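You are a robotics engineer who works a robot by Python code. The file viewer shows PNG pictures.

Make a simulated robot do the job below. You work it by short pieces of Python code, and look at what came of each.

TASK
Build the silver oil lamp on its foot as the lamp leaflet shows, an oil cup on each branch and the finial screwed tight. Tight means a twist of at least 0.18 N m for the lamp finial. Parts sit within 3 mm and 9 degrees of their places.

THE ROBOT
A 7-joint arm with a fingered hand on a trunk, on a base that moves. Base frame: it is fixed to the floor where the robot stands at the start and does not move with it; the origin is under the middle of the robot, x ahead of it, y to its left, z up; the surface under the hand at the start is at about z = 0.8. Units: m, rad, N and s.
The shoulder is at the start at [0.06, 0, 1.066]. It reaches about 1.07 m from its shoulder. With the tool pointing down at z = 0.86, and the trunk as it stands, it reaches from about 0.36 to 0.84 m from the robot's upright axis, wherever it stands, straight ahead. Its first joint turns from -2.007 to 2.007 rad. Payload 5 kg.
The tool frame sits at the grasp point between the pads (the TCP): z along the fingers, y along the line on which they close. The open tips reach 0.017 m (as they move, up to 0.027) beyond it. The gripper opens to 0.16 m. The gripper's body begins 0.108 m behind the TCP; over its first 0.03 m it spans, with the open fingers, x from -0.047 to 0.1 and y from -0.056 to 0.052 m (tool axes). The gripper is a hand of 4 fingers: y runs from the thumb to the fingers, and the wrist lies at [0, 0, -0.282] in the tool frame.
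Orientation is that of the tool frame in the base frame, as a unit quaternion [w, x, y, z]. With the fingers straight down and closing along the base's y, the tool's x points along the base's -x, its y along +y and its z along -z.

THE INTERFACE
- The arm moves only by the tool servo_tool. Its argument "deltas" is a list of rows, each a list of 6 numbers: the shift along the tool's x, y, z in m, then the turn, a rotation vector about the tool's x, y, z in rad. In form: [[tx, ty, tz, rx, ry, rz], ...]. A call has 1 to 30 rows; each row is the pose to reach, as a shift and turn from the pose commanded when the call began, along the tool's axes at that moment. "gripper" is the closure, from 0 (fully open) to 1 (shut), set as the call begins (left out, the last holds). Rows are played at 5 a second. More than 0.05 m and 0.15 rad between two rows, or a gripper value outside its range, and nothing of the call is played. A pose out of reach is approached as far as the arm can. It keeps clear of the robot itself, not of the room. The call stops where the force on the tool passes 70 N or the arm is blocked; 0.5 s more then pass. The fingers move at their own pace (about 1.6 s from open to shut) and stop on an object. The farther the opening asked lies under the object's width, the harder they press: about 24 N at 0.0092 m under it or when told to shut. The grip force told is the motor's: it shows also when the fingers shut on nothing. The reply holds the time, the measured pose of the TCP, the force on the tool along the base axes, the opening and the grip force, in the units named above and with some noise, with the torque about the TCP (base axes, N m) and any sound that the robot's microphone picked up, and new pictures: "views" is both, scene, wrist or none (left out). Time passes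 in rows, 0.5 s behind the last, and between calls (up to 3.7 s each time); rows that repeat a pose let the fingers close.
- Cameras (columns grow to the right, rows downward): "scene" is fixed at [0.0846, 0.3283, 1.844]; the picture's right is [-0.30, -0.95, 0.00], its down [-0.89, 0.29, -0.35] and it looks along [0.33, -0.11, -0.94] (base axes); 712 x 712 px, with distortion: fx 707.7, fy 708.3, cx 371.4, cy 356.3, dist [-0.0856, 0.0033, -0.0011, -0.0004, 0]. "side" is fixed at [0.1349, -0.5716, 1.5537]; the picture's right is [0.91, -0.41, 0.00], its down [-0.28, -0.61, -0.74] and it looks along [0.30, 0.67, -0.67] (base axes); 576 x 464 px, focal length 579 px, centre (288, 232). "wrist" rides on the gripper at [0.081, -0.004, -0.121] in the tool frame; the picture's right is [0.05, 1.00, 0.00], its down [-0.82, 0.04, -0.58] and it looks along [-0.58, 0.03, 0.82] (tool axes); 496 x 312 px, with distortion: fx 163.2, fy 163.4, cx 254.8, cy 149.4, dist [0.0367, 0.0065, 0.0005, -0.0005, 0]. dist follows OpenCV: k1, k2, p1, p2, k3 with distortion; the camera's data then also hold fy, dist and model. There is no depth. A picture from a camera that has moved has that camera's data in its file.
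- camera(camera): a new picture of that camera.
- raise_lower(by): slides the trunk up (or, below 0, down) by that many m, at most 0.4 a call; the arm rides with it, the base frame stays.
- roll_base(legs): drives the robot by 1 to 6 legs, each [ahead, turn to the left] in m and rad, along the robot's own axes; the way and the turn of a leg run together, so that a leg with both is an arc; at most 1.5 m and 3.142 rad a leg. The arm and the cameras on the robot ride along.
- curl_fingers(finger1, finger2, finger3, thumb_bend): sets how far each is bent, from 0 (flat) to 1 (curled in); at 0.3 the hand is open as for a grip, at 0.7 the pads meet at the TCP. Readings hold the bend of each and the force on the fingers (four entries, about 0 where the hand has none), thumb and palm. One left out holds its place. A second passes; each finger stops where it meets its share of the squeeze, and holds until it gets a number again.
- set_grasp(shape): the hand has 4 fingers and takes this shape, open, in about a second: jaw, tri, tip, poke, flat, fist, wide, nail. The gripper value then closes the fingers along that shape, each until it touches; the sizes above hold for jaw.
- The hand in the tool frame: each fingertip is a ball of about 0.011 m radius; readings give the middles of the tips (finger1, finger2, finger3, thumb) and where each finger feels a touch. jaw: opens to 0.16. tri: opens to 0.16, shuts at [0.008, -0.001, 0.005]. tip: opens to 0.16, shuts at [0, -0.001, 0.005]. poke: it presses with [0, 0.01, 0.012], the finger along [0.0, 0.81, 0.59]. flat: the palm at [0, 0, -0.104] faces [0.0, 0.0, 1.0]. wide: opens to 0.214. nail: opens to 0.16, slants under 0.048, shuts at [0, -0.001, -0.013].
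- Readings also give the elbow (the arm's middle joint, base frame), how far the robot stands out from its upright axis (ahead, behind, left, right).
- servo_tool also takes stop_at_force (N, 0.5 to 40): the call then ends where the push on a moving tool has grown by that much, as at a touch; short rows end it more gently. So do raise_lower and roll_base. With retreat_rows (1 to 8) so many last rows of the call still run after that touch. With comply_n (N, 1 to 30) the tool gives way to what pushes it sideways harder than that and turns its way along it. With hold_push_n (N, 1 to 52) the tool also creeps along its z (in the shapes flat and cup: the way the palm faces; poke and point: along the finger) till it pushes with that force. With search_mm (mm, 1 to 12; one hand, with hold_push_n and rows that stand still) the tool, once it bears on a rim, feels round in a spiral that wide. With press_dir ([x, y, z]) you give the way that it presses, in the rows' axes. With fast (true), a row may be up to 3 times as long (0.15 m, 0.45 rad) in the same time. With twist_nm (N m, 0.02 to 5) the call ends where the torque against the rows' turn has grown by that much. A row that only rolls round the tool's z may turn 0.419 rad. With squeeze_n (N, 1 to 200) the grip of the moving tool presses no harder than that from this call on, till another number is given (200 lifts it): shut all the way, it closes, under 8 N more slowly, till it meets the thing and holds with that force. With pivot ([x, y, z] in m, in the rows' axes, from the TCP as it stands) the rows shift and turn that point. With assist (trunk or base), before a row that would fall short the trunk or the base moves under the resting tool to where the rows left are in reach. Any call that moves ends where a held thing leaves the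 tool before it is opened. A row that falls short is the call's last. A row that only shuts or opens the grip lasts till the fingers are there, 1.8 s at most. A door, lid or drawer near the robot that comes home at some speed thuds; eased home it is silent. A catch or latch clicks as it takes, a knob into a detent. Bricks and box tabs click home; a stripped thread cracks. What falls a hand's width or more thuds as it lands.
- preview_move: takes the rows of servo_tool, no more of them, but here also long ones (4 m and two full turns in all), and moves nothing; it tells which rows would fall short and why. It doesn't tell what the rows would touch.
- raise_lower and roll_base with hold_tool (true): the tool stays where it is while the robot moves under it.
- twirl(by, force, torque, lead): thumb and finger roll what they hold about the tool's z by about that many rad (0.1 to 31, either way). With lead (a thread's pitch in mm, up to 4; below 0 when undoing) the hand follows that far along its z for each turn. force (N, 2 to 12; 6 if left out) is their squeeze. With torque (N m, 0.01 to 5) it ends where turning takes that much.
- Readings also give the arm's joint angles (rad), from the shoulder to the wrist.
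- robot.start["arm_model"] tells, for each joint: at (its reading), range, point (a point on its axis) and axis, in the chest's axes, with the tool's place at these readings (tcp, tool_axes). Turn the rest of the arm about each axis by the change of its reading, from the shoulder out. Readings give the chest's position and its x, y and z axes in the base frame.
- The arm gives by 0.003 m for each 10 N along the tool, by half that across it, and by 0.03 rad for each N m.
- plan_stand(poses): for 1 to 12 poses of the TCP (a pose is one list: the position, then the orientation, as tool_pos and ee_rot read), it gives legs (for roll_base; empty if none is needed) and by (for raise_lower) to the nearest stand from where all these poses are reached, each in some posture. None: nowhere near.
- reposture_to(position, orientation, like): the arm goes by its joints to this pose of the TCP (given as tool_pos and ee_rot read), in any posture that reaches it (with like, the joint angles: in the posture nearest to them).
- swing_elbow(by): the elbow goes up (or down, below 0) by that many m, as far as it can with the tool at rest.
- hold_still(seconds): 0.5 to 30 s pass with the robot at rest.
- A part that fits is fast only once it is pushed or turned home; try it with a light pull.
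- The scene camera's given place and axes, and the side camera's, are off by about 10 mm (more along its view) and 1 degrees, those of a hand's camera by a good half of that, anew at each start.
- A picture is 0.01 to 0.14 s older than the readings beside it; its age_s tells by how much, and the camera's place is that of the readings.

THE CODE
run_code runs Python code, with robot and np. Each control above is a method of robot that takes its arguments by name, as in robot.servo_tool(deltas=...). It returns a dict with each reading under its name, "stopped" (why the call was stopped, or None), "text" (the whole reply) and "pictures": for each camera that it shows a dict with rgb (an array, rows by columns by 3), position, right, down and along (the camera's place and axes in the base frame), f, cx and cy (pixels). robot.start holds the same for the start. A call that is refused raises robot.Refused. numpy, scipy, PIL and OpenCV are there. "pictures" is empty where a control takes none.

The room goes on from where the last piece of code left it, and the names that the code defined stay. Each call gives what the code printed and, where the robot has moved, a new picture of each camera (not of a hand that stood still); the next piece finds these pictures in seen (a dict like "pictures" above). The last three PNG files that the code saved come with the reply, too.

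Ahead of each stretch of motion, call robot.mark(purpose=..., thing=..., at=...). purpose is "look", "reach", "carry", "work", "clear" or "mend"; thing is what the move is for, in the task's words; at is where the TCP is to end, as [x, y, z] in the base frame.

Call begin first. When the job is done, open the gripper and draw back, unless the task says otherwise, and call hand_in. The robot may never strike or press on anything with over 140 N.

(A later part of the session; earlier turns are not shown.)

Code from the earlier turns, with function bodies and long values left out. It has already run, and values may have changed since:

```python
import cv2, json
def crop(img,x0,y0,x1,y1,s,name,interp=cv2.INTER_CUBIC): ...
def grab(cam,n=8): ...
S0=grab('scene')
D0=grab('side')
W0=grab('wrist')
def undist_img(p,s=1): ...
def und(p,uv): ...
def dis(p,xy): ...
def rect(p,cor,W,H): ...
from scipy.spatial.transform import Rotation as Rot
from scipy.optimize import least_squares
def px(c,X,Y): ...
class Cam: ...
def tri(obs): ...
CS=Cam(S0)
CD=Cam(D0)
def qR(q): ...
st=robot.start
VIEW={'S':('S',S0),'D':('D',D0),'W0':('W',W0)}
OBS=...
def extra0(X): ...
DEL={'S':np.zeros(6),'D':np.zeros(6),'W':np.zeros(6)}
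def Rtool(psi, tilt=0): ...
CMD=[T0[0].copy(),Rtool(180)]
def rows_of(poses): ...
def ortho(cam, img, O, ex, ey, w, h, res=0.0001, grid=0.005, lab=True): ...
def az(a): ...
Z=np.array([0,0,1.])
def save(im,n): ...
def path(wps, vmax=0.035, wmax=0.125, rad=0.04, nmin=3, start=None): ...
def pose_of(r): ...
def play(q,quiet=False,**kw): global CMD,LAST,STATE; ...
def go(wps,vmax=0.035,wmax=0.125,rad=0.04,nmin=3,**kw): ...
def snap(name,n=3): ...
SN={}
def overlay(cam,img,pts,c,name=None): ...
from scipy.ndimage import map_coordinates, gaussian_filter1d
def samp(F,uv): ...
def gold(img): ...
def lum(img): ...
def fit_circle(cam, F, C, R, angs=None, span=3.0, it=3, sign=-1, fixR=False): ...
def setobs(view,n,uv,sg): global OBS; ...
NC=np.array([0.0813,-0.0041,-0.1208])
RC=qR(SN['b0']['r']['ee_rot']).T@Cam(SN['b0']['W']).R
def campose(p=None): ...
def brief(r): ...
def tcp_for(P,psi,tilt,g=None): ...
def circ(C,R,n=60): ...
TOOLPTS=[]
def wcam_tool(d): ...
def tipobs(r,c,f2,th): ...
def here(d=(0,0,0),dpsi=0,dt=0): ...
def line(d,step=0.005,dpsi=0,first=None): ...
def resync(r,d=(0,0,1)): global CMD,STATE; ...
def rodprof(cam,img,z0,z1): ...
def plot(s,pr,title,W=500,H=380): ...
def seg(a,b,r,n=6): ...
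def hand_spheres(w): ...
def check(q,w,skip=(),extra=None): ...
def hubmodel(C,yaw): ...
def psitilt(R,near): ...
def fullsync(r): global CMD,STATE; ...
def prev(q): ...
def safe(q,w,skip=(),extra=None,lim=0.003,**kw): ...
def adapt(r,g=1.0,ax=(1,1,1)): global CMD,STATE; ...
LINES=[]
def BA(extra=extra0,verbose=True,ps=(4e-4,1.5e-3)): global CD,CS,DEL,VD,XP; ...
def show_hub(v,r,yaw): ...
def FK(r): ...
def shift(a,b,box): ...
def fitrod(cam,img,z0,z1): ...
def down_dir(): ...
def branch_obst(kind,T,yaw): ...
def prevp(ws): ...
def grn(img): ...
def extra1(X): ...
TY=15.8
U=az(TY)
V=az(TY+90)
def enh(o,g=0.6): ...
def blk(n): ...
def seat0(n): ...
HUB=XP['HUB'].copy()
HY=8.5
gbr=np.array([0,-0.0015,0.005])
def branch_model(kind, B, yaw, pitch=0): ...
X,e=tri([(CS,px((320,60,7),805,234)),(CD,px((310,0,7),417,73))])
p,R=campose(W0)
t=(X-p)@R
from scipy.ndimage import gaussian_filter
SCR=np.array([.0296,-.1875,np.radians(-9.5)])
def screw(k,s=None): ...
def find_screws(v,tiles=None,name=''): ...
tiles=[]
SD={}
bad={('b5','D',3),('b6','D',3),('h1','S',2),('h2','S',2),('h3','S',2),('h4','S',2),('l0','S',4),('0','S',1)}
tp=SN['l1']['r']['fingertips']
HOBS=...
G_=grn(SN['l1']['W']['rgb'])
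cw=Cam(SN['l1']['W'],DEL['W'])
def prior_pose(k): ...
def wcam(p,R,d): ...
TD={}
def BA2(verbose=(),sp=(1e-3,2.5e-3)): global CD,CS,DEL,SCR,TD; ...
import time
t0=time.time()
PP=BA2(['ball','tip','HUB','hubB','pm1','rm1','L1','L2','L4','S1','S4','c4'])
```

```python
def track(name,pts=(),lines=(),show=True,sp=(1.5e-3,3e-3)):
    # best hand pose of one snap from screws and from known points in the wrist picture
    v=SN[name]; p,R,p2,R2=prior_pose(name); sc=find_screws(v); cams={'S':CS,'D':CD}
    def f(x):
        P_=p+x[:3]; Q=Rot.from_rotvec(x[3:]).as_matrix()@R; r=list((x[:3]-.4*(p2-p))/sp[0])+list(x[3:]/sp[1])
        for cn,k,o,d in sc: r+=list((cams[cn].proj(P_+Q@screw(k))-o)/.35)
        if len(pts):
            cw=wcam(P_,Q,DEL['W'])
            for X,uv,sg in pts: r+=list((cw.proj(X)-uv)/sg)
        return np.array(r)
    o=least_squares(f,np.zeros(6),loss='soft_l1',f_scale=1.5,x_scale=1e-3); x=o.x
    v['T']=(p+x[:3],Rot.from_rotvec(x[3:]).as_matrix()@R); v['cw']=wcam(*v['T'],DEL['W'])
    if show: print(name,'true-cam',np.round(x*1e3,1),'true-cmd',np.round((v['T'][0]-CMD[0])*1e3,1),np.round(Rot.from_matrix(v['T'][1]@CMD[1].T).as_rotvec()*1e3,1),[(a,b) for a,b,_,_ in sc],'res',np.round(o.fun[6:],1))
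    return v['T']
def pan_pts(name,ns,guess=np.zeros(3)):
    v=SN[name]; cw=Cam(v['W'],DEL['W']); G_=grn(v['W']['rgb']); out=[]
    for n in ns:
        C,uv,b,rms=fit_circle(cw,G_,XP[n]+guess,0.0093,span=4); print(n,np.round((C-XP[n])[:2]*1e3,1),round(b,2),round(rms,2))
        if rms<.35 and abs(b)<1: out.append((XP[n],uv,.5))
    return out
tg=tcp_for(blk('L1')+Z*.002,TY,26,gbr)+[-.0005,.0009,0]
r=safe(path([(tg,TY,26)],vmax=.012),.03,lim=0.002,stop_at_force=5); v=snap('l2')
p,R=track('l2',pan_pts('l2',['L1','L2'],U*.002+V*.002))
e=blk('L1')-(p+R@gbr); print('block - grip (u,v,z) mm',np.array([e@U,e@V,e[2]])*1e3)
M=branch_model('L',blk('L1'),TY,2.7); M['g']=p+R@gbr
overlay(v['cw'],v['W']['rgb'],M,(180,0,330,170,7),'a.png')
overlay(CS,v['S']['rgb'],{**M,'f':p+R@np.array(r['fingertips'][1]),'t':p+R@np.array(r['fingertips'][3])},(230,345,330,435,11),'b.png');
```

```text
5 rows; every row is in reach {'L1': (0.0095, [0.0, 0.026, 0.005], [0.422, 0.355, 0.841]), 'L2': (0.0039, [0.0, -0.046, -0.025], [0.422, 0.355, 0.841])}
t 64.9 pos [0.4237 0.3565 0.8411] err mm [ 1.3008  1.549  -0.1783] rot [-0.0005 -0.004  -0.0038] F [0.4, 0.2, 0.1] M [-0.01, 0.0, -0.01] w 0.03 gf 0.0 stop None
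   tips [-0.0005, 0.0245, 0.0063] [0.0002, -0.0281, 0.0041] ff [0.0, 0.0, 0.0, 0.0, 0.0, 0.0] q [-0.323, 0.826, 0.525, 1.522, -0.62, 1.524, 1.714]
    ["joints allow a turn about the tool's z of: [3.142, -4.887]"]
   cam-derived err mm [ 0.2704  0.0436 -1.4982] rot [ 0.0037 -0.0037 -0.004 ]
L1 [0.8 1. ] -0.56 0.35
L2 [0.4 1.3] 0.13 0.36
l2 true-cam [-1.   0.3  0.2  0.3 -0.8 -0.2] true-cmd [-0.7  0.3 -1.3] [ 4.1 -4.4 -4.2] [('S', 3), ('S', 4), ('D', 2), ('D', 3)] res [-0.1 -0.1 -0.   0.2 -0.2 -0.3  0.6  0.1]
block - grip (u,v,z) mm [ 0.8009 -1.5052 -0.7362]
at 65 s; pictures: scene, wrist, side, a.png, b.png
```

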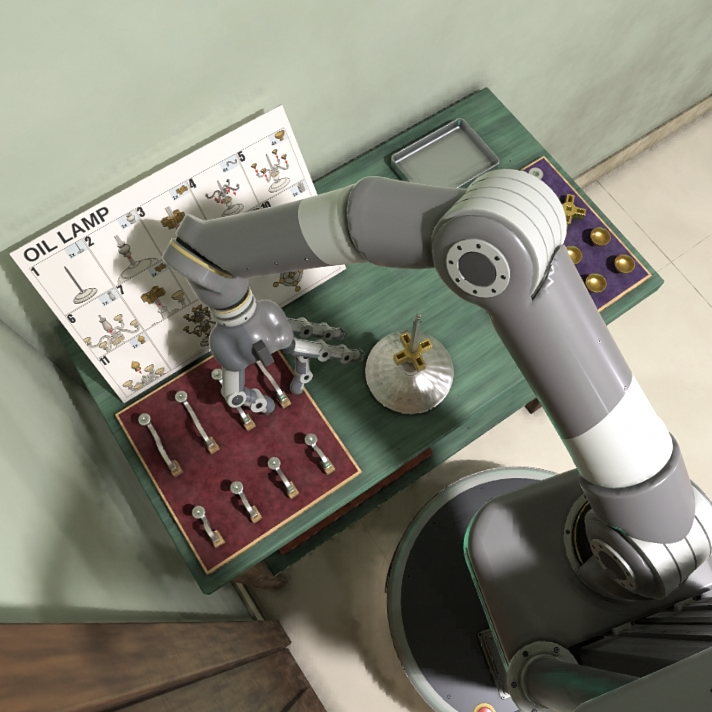

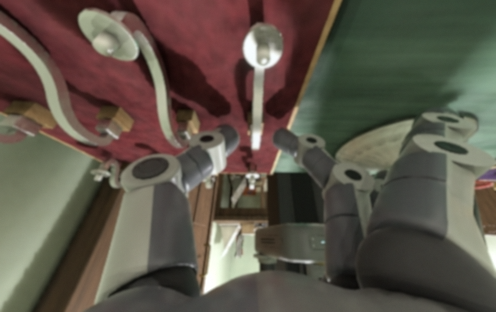

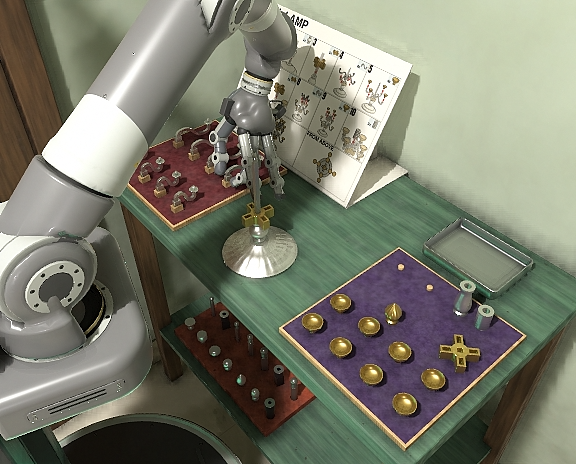

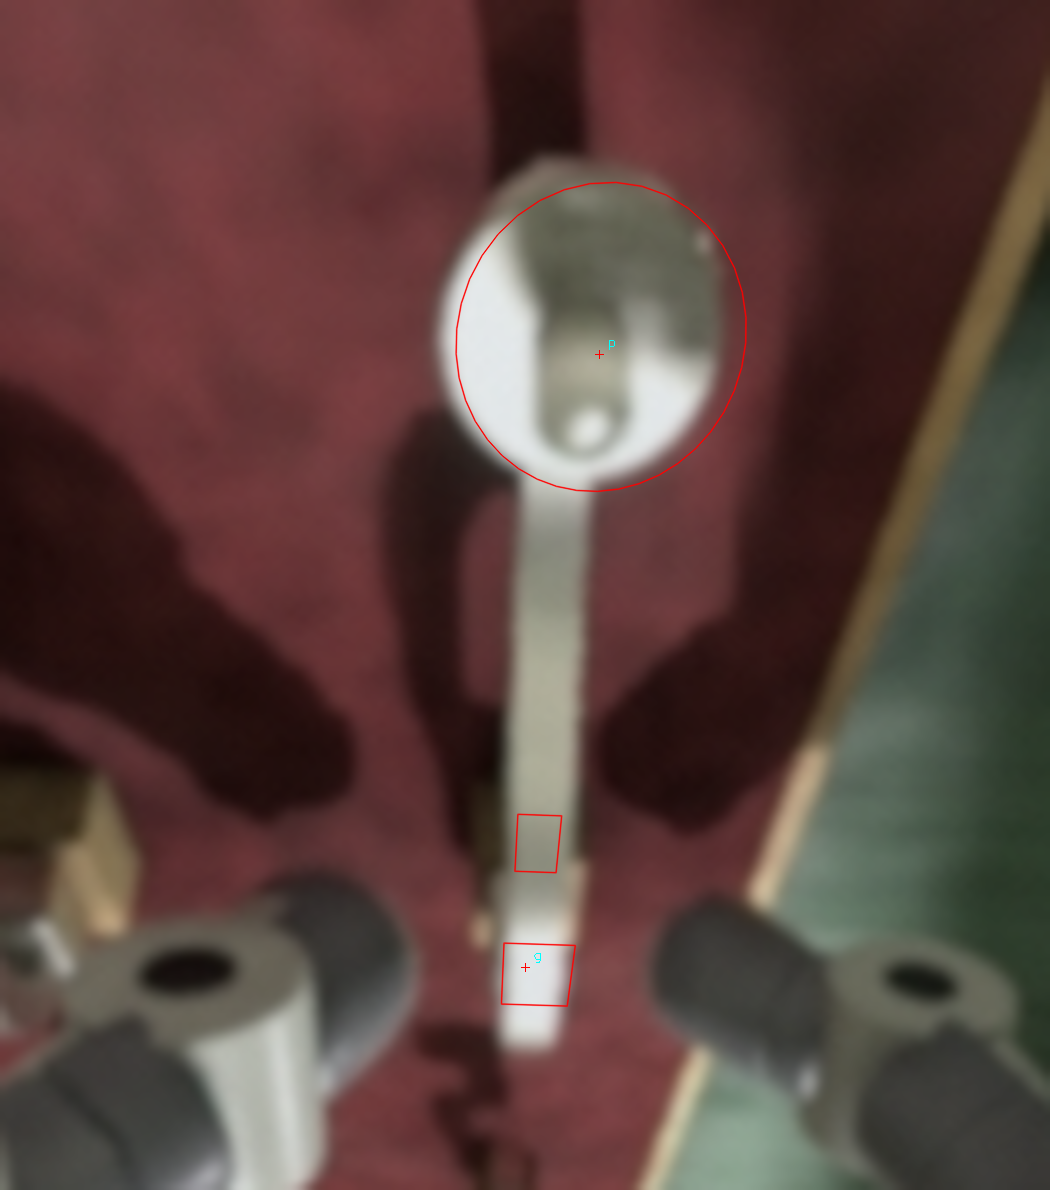

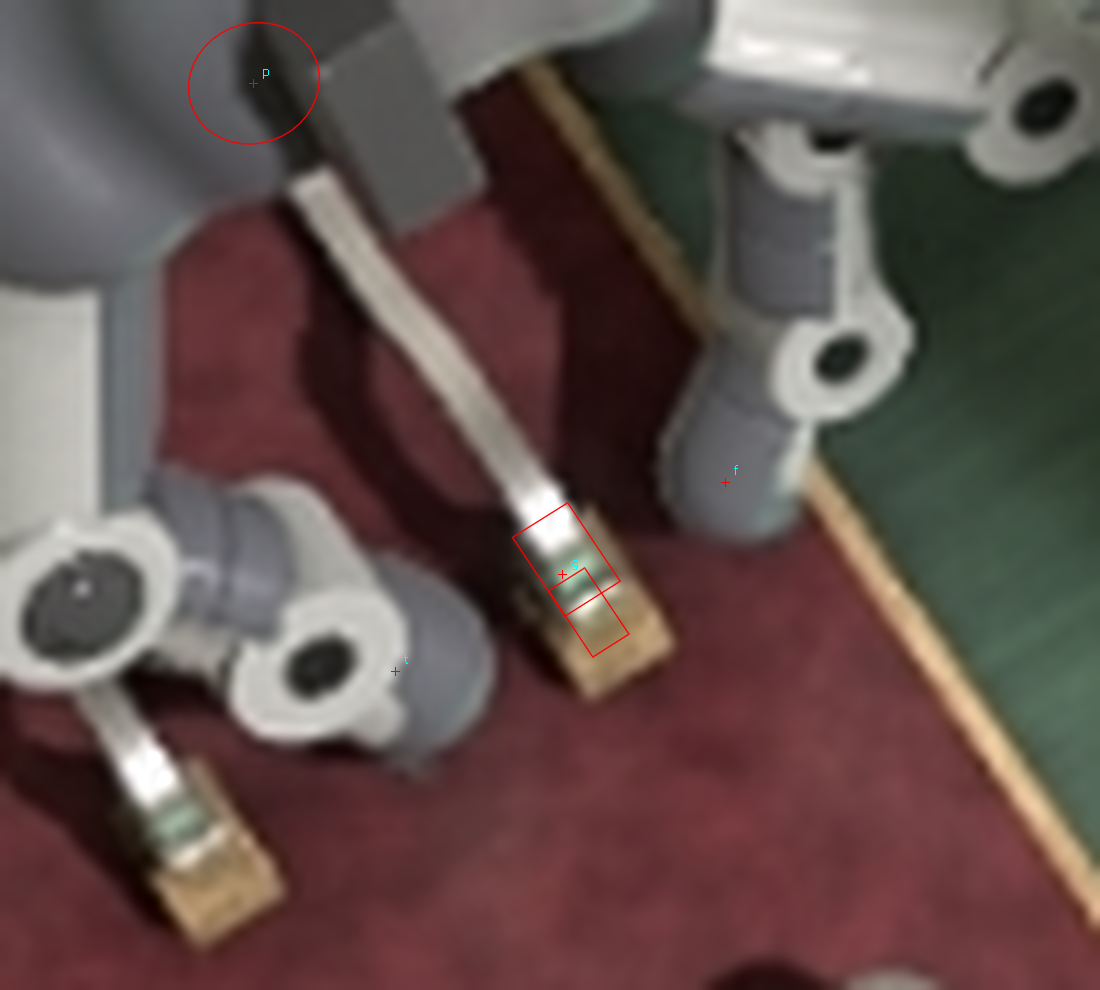

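```python
d=U*.001-V*.0004-Z*.0005
r=play([here(d)]*4,gripper=1.0,squeeze_n=24); v=snap('l3')
p,R=track('l3'); print(r['fingertips'],r['bend'])
e=blk('L1')-(p+R@gbr); print('block - grip (u,v,z) mm',np.array([e@U,e@V,e[2]])*1e3)
M=branch_model('L',blk('L1'),TY,2.7); M['g']=p+R@gbr
overlay(v['cw'],v['W']['rgb'],M,(180,0,330,170,7),'a.png')
overlay(CS,v['S']['rgb'],{**M,'f':p+R@np.array(r['fingertips'][1]),'t':p+R@np.array(r['fingertips'][3])},(230,345,330,435,11),'b.png');
```

```text
t 66.2 pos [0.425 0.356 0.84 ] err mm [ 1.5297  1.1616 -0.7783] rot [-0.0002 -0.006  -0.0037] F [0.4, -0.7, 0.3] M [-0.03, 0.01, 0.0] w 0.0029 gf 21.1 stop None
   tips [0.0005, 0.0118, 0.0069] [-0.0002, -0.0169, 0.005] ff [0.0, 2.5, 0.0, 0.0, 1.9, 0.0] q [-0.325, 0.829, 0.524, 1.517, -0.623, 1.527, 1.71]
    ['mean force: [-0.05, -0.03, 0.34]', 'touch: [-, [0.0003, 0.0032, 0.0071], -, [0.0, -0.006, 0.0043]]', "joints allow a turn about the tool's z of: [3.142, -4.887]"]
   cam-derived err mm [ 1.2978  0.7942 -0.4289] rot [ 0.0036 -0.0057 -0.0052]
l3 true-cam [-1.  -0.1 -0.7 -0.  -0.6  0.3] true-cmd [ 0.3  0.7 -1.1] [ 3.6 -6.3 -4.9] [('S', 3), ('S', 4), ('D', 2), ('D', 3)] res [ 0.1  0.3 -0.2 -0.5 -0.8 -0.1  0.7  0.1]
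[[0.0302, 0.1245, -0.015], [0.0005, 0.0118, 0.0069], [-0.0302, 0.1238, -0.0145], [-0.0002, -0.0169, 0.005]] [0.01, 0.69, 0.01, 0.68]
block - grip (u,v,z) mm [-1.2626 -1.2494 -0.374 ]
at 66 s; pictures: scene, wrist, side, a.png, b.png
```

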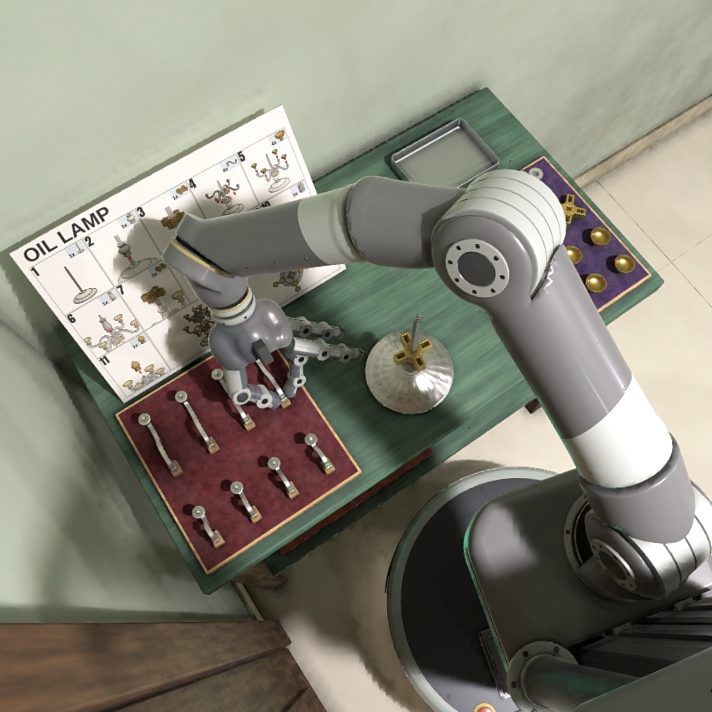

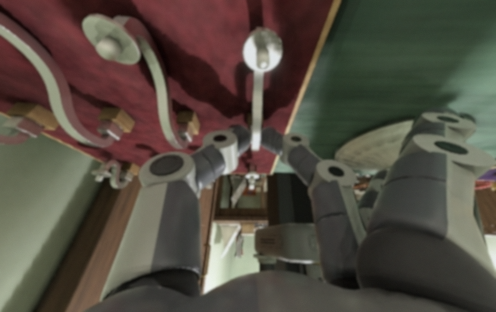

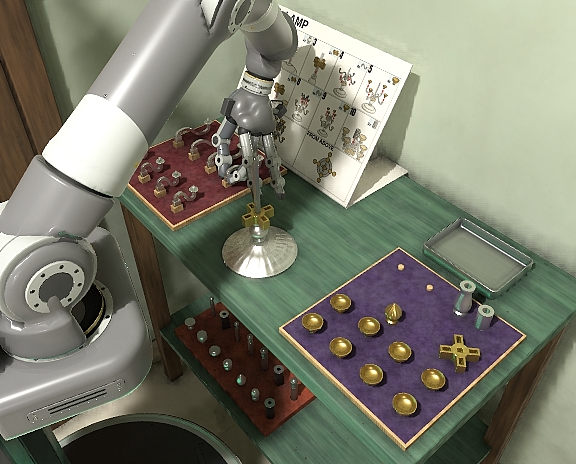

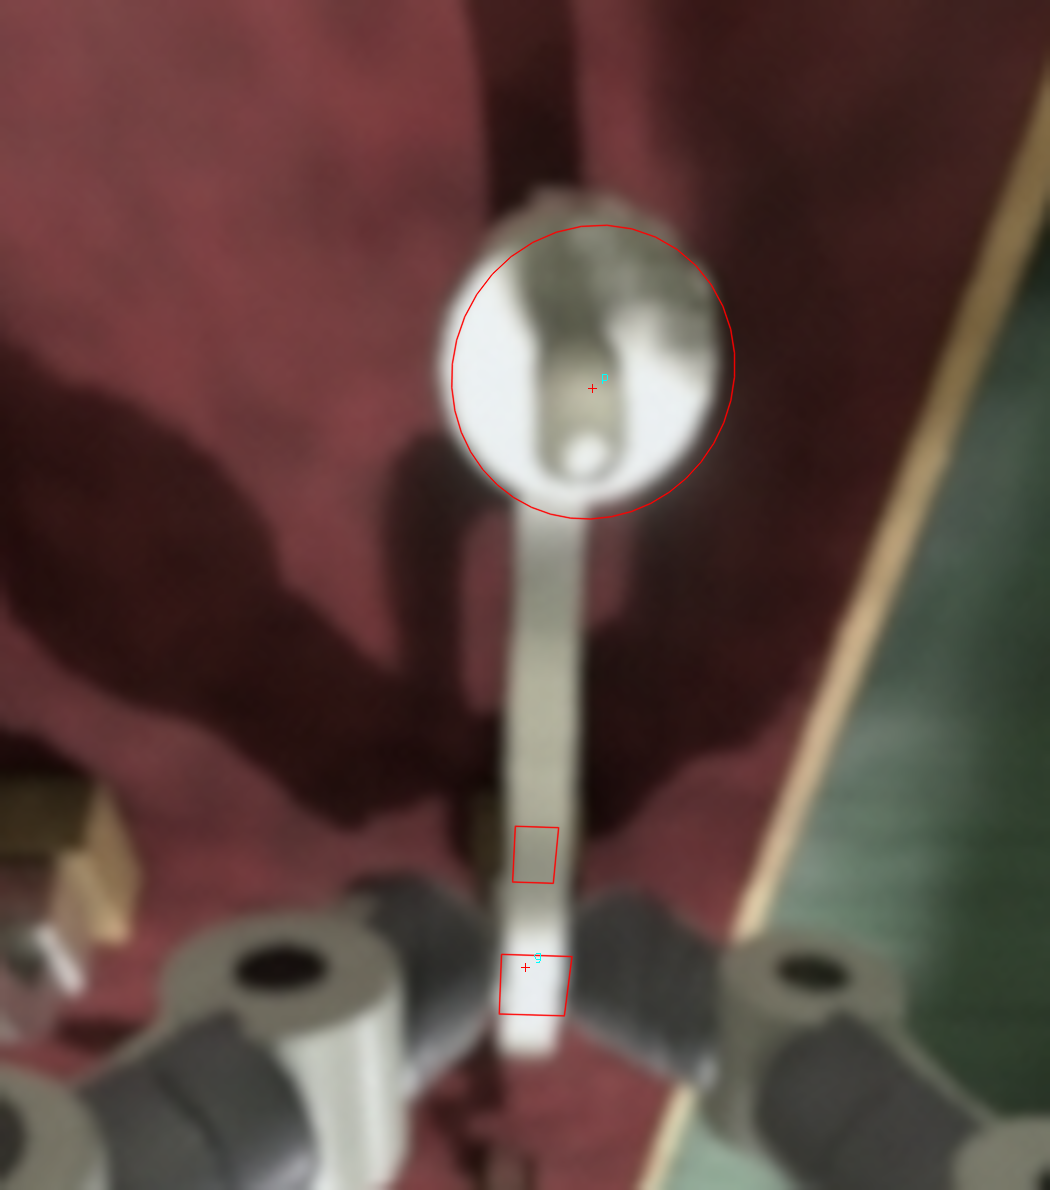

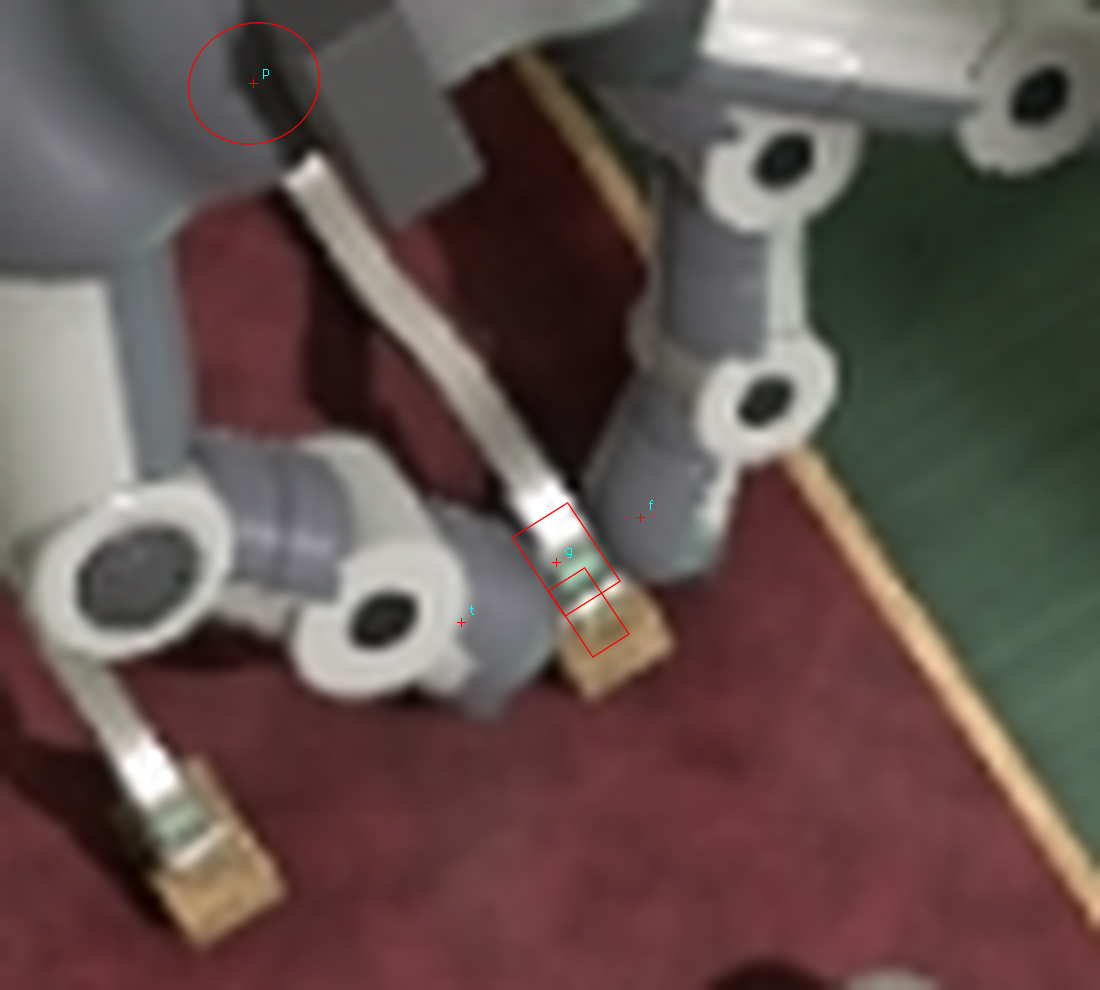

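```python
robot.mark(purpose='carry',thing='long branch 1',at=list(map(float,HUB+az(HY)*.02+Z*.014)))
q=[here()]*3+[here(Z*z) for z in(.002,.005,.009,.014,.02,.028,.035,.04)]
r=play(q); v=snap('l4')
p,R=track('l4'); print(r['fingertips'],r['bend'])
B=p+R@gbr; M=branch_model('L',B-V*.001,TY,2.7); M['g']=B
overlay(v['cw'],v['W']['rgb'],M,(180,0,330,170,7),'a.png')
overlay(CS,v['S']['rgb'],{**M},(230,335,330,425,11),'b.png')
overlay(CD,v['D']['rgb'],{**M},(200,125,280,200,13),'c.png');
```

```text
t 68.8 pos [0.4242 0.3555 0.8793] err mm [ 0.7297  0.6616 -1.4783] rot [-0.0005 -0.004  -0.0038] F [-0.6, 0.2, -0.6] M [-0.01, 0.0, 0.04] w 0.0049 gf 23.8 stop None
   tips [0.0004, 0.011, 0.0059] [-0.0002, -0.0148, 0.0032] ff [0.0, 22.9, 0.0, 0.0, 22.8, 0.0] q [-0.321, 0.766, 0.527, 1.508, -0.625, 1.611, 1.67]
    ['touch: [-, [-0.0007, 0.0038, 0.0055], -, [-0.0003, -0.0048, 0.0041]]', "joints allow a turn about the tool's z of: [2.967, -4.887]"]
   cam-derived err mm [ 1.8804  0.4103 -0.9088] rot [ 0.0033 -0.0056 -0.0055]
l4 true-cam [-1.8 -0.7 -0.9  0.6 -0.6 -0.3] true-cmd [ 0.1 -0.3 -1.8] [ 4.  -6.2 -5.8] [('S', 3), ('S', 4), ('D', 2), ('D', 3)] res [-0.1  0.1 -0.   0.1  0.1 -0.4  0.5  0. ]
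[[0.0299, 0.0942, 0.0038], [0.0004, 0.011, 0.0059], [-0.0302, 0.1017, 0.0018], [-0.0002, -0.0148, 0.0032]] [0.28, 0.7, 0.19, 0.68]
at 69 s; pictures: scene, wrist, side, a.png, b.png, c.png
```

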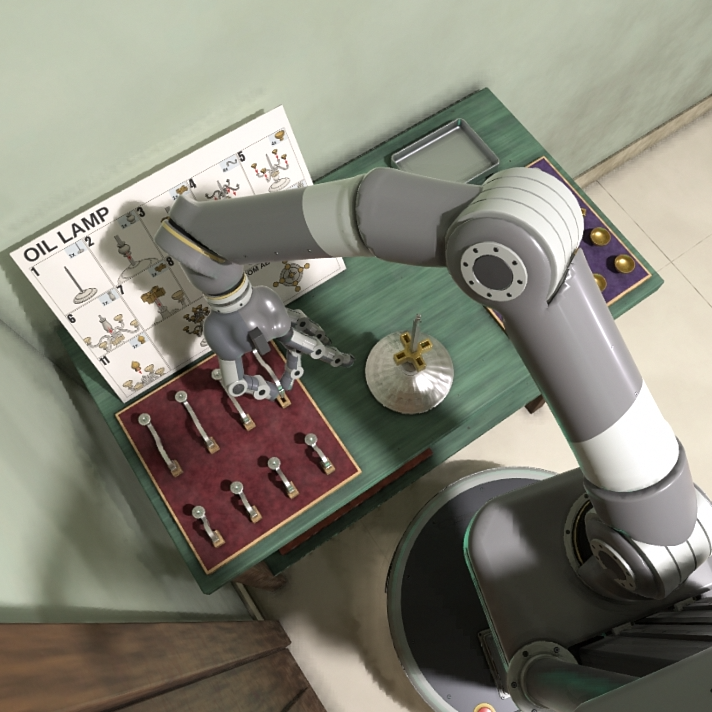

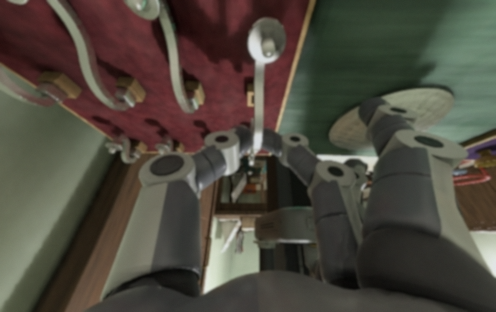

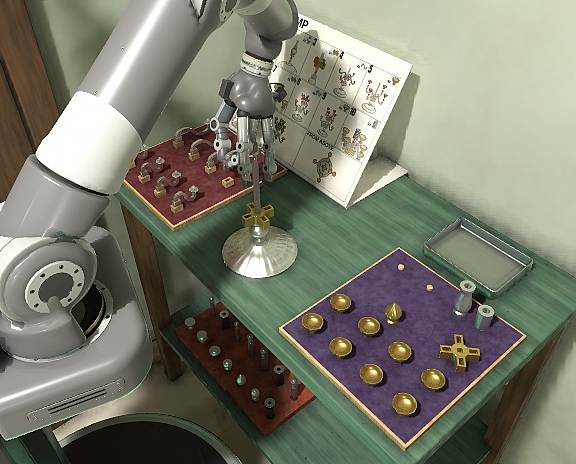

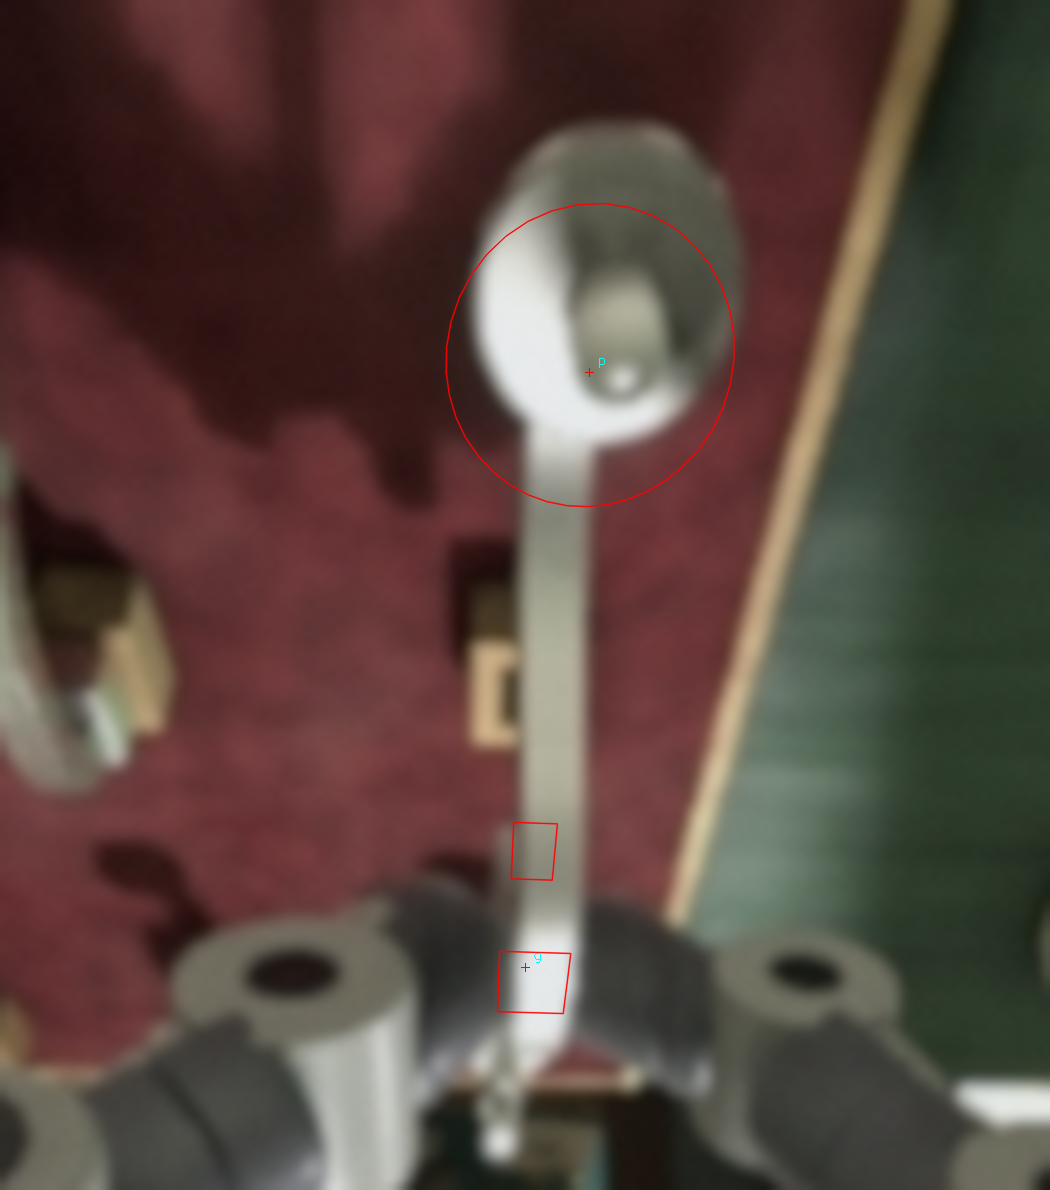

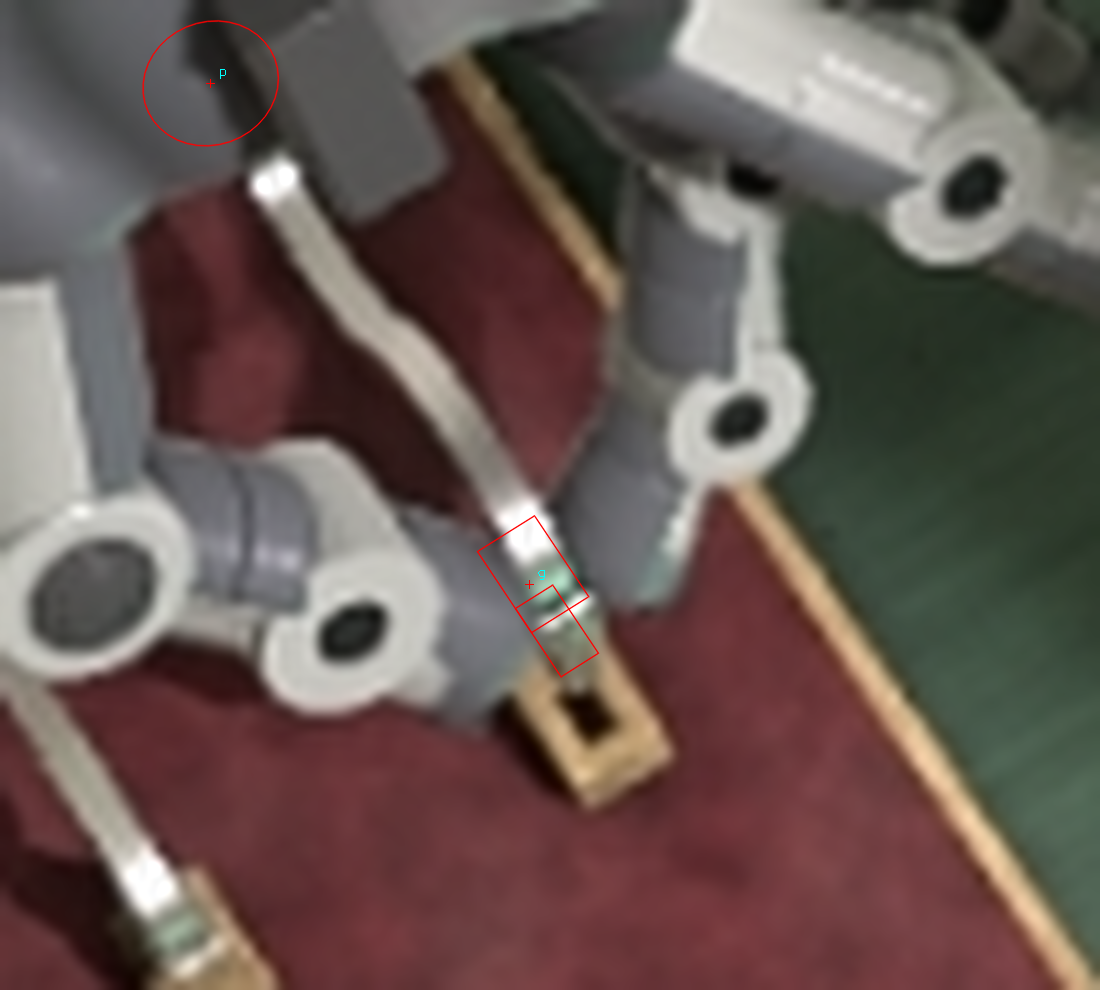

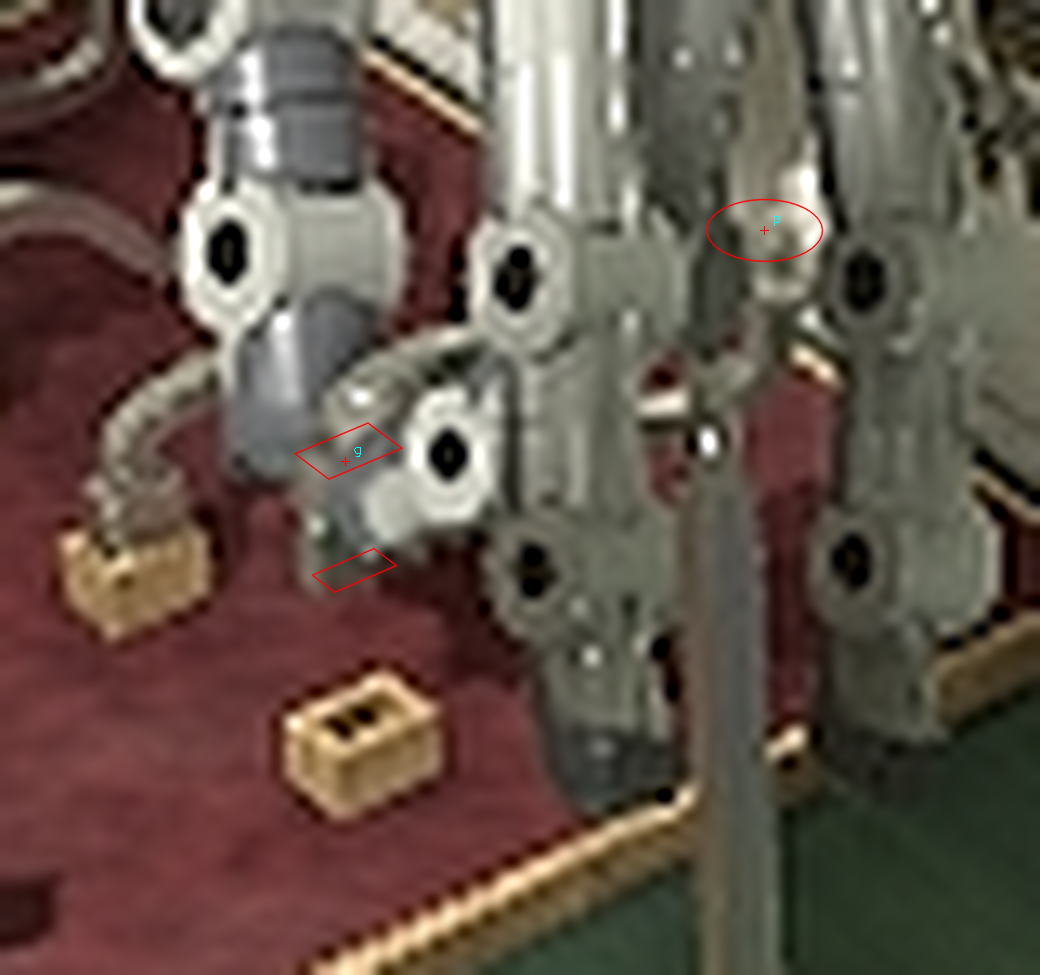

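```python
from scipy.interpolate import splprep, splev
def smooth(P_,n): t,_=splprep(np.array(P_,float).T,s=1.0,k=3); return np.array(splev(np.linspace(0,1,n),t)).T
UP={'L':(smooth([(-47,5),(-46.5,11),(-43.5,16),(-40,18),(-35,19.5),(-30,19.8),(-25,19.4),(-20,18.4),(-15,16.3),(-10,13),(-5,8.5),(0,3.5),(5,-2),(10,-6),(15,-8.3),(20,-9.3),(25,-9.7),(30,-9),(35,-6),(37,0),(37,6)],90)-[-43.3,3])*1e-3}
PAN={'L':np.array([.0833,0,.007]),'S':np.array([.0413,0,.009])}
SAG=2.7; BW=.0034
Rs=Rot.from_rotvec([0,np.radians(SAG),0]).as_matrix()   # upright branch axes in the holder frame
def bmodel(kind):
    P_=UP[kind]; a=np.linspace(0,2*np.pi,73)
    M={'e%d'%s:np.c_[P_[:,0],np.full(len(P_),s*BW),P_[:,1]] for s in(1,-1)}
    M['pan']=PAN[kind]+(.0093*np.c_[np.cos(a),np.sin(a),0*a])@Rs.T
    M['pin']=PAN[kind]+(np.c_[.0027*np.cos(a),.0027*np.sin(a),.007+0*a])@Rs.T
    box=lambda a,b,h: np.array([[a*sx,b*sy,h] for sx,sy in[(1,1),(1,-1),(-1,-1),(-1,1),(1,1)]])@Rs.T
    M['top']=box(.007,.0045,.0025); M['sh']=box(.007,.0045,-.0075); M['ten']=box(.0062,.0032,-.0195)
    return M
def edge_pts(cam,F,Xs,inside,span):
    P_=cam.proj(Xs); T=np.gradient(P_,axis=0); N=np.c_[T[:,1],-T[:,0]]; N/=np.linalg.norm(N,axis=1)[:,None]+1e-9
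    N*=np.sign(((P_-cam.proj(inside))*N).sum(1))[:,None]
    t=np.linspace(-span,span,81); g=-gaussian_filter1d(samp(F,P_[:,None]+t[None,:,None]*N[:,None]),3,axis=1,order=1)/(t[1]-t[0])
    i=g.argmax(1); return P_+t[i][:,None]*N,N,np.clip(g.max(1)/10,0,1)*(i>1)*(i<79)
def fit_branch(name,kind,x0=None,spans=(8,5,3,2.5),B0=None,tsig=(.7e-3,1.5e-3,.7e-3),Rh=None):
    # pose of the branch in the tool frame, from the wrist picture; x = shift, turn in branch axes
    v=SN[name]; cam=wcam_tool(DEL['W']); F=grn(v['W']['rgb']); M=bmodel(kind); P_=UP[kind]
    R0=Rh; B0=gbr if B0 is None else B0; x=np.zeros(6) if x0 is None else np.array(x0,float)
    def tf(X,x): return B0+(x[:3]+X@Rot.from_rotvec(x[3:]).as_matrix().T)@R0.T
    lo,hi={'L':(.010,.052),'S':(.007,.02)}[kind]; m=(P_[:,0]>lo)&(P_[:,0]<hi)
    sets=[(M['e1'][m],M['e-1'][m]),(M['e-1'][m],M['e1'][m]),(M['pan'][:-1],np.tile(PAN[kind],(72,1)))]
    for sp in spans:
        E=[edge_pts(cam,F,tf(X,x),tf(I,x),min(sp,4) if j<2 else sp) for j,(X,I) in enumerate(sets)]
        def f(y):
            r=[w*(((cam.proj(tf(X,y[:6]))-e)*N).sum(1)+y[6+(j==2)])/.8 for j,((X,I),(e,N,w)) in enumerate(zip(sets,E))]
            return np.r_[np.concatenate(r),y[:3]/np.array(tsig),y[3:6]/.15,y[6:]/.3]
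        o=least_squares(f,np.r_[x,0,0],loss='soft_l1',f_scale=.5,x_scale=[1e-3]*3+[1e-2]*3+[.3,.3]); x=o.x[:6]
    sd=np.sqrt(np.diag(np.linalg.inv(o.jac.T@o.jac)))
    print(name,'shift mm',np.round(x[:3]*1e3,2),'roll,pitch,yaw deg',np.round(np.degrees(x[3:]),2),'bias',np.round(o.x[6:],2),'sd',np.round(np.degrees(sd[3:6]),1),'cost',round(o.cost,1))
    Bt=B0+R0@x[:3]; Rt=R0@Rot.from_rotvec(x[3:]).as_matrix()
    return x,Bt,Rt
def placed(M,B,R): return {k:B+X@R.T for k,X in M.items()}
Rh26=Rtool(0,26).T   # branch axes (out, left, up) in the tool frame, as picked
x3,B3,R3=fit_branch('l3','L',Rh=Rh26)
x4,B4,R4=fit_branch('l4','L',x0=[0,0,0,.08,.08,0],Rh=Rh26)
save(np.hstack([overlay(wcam_tool(DEL['W']),SN[k]['W']['rgb'],placed(bmodel('L'),B_,R_),(225,5,300,165,8)) for k,B_,R_ in[('l3',B3,R3),('l4',B4,R4)]]),'a.png')
p,R=SN['l4']['T']; M=placed(bmodel('L'),p+R@B4,R@R4)
overlay(CS,v['S']['rgb'],M,(230,335,330,425,11),'b.png'); overlay(CD,v['D']['rgb'],M,(200,125,280,200,13),'c.png');
```

```text
l3 shift mm [-1.44  0.32  1.39] roll,pitch,yaw deg [ 0.5   2.75 -0.22] bias [0.03 0.11] sd [0.6 2.  0.2] cost 20.3
l4 shift mm [-0.71 -0.22  0.43] roll,pitch,yaw deg [ 3.69  6.62 -1.15] bias [-0.17  0.16] sd [0.6 1.6 0.2] cost 17.6
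at 69 s; pictures: a.png, b.png, c.png
```

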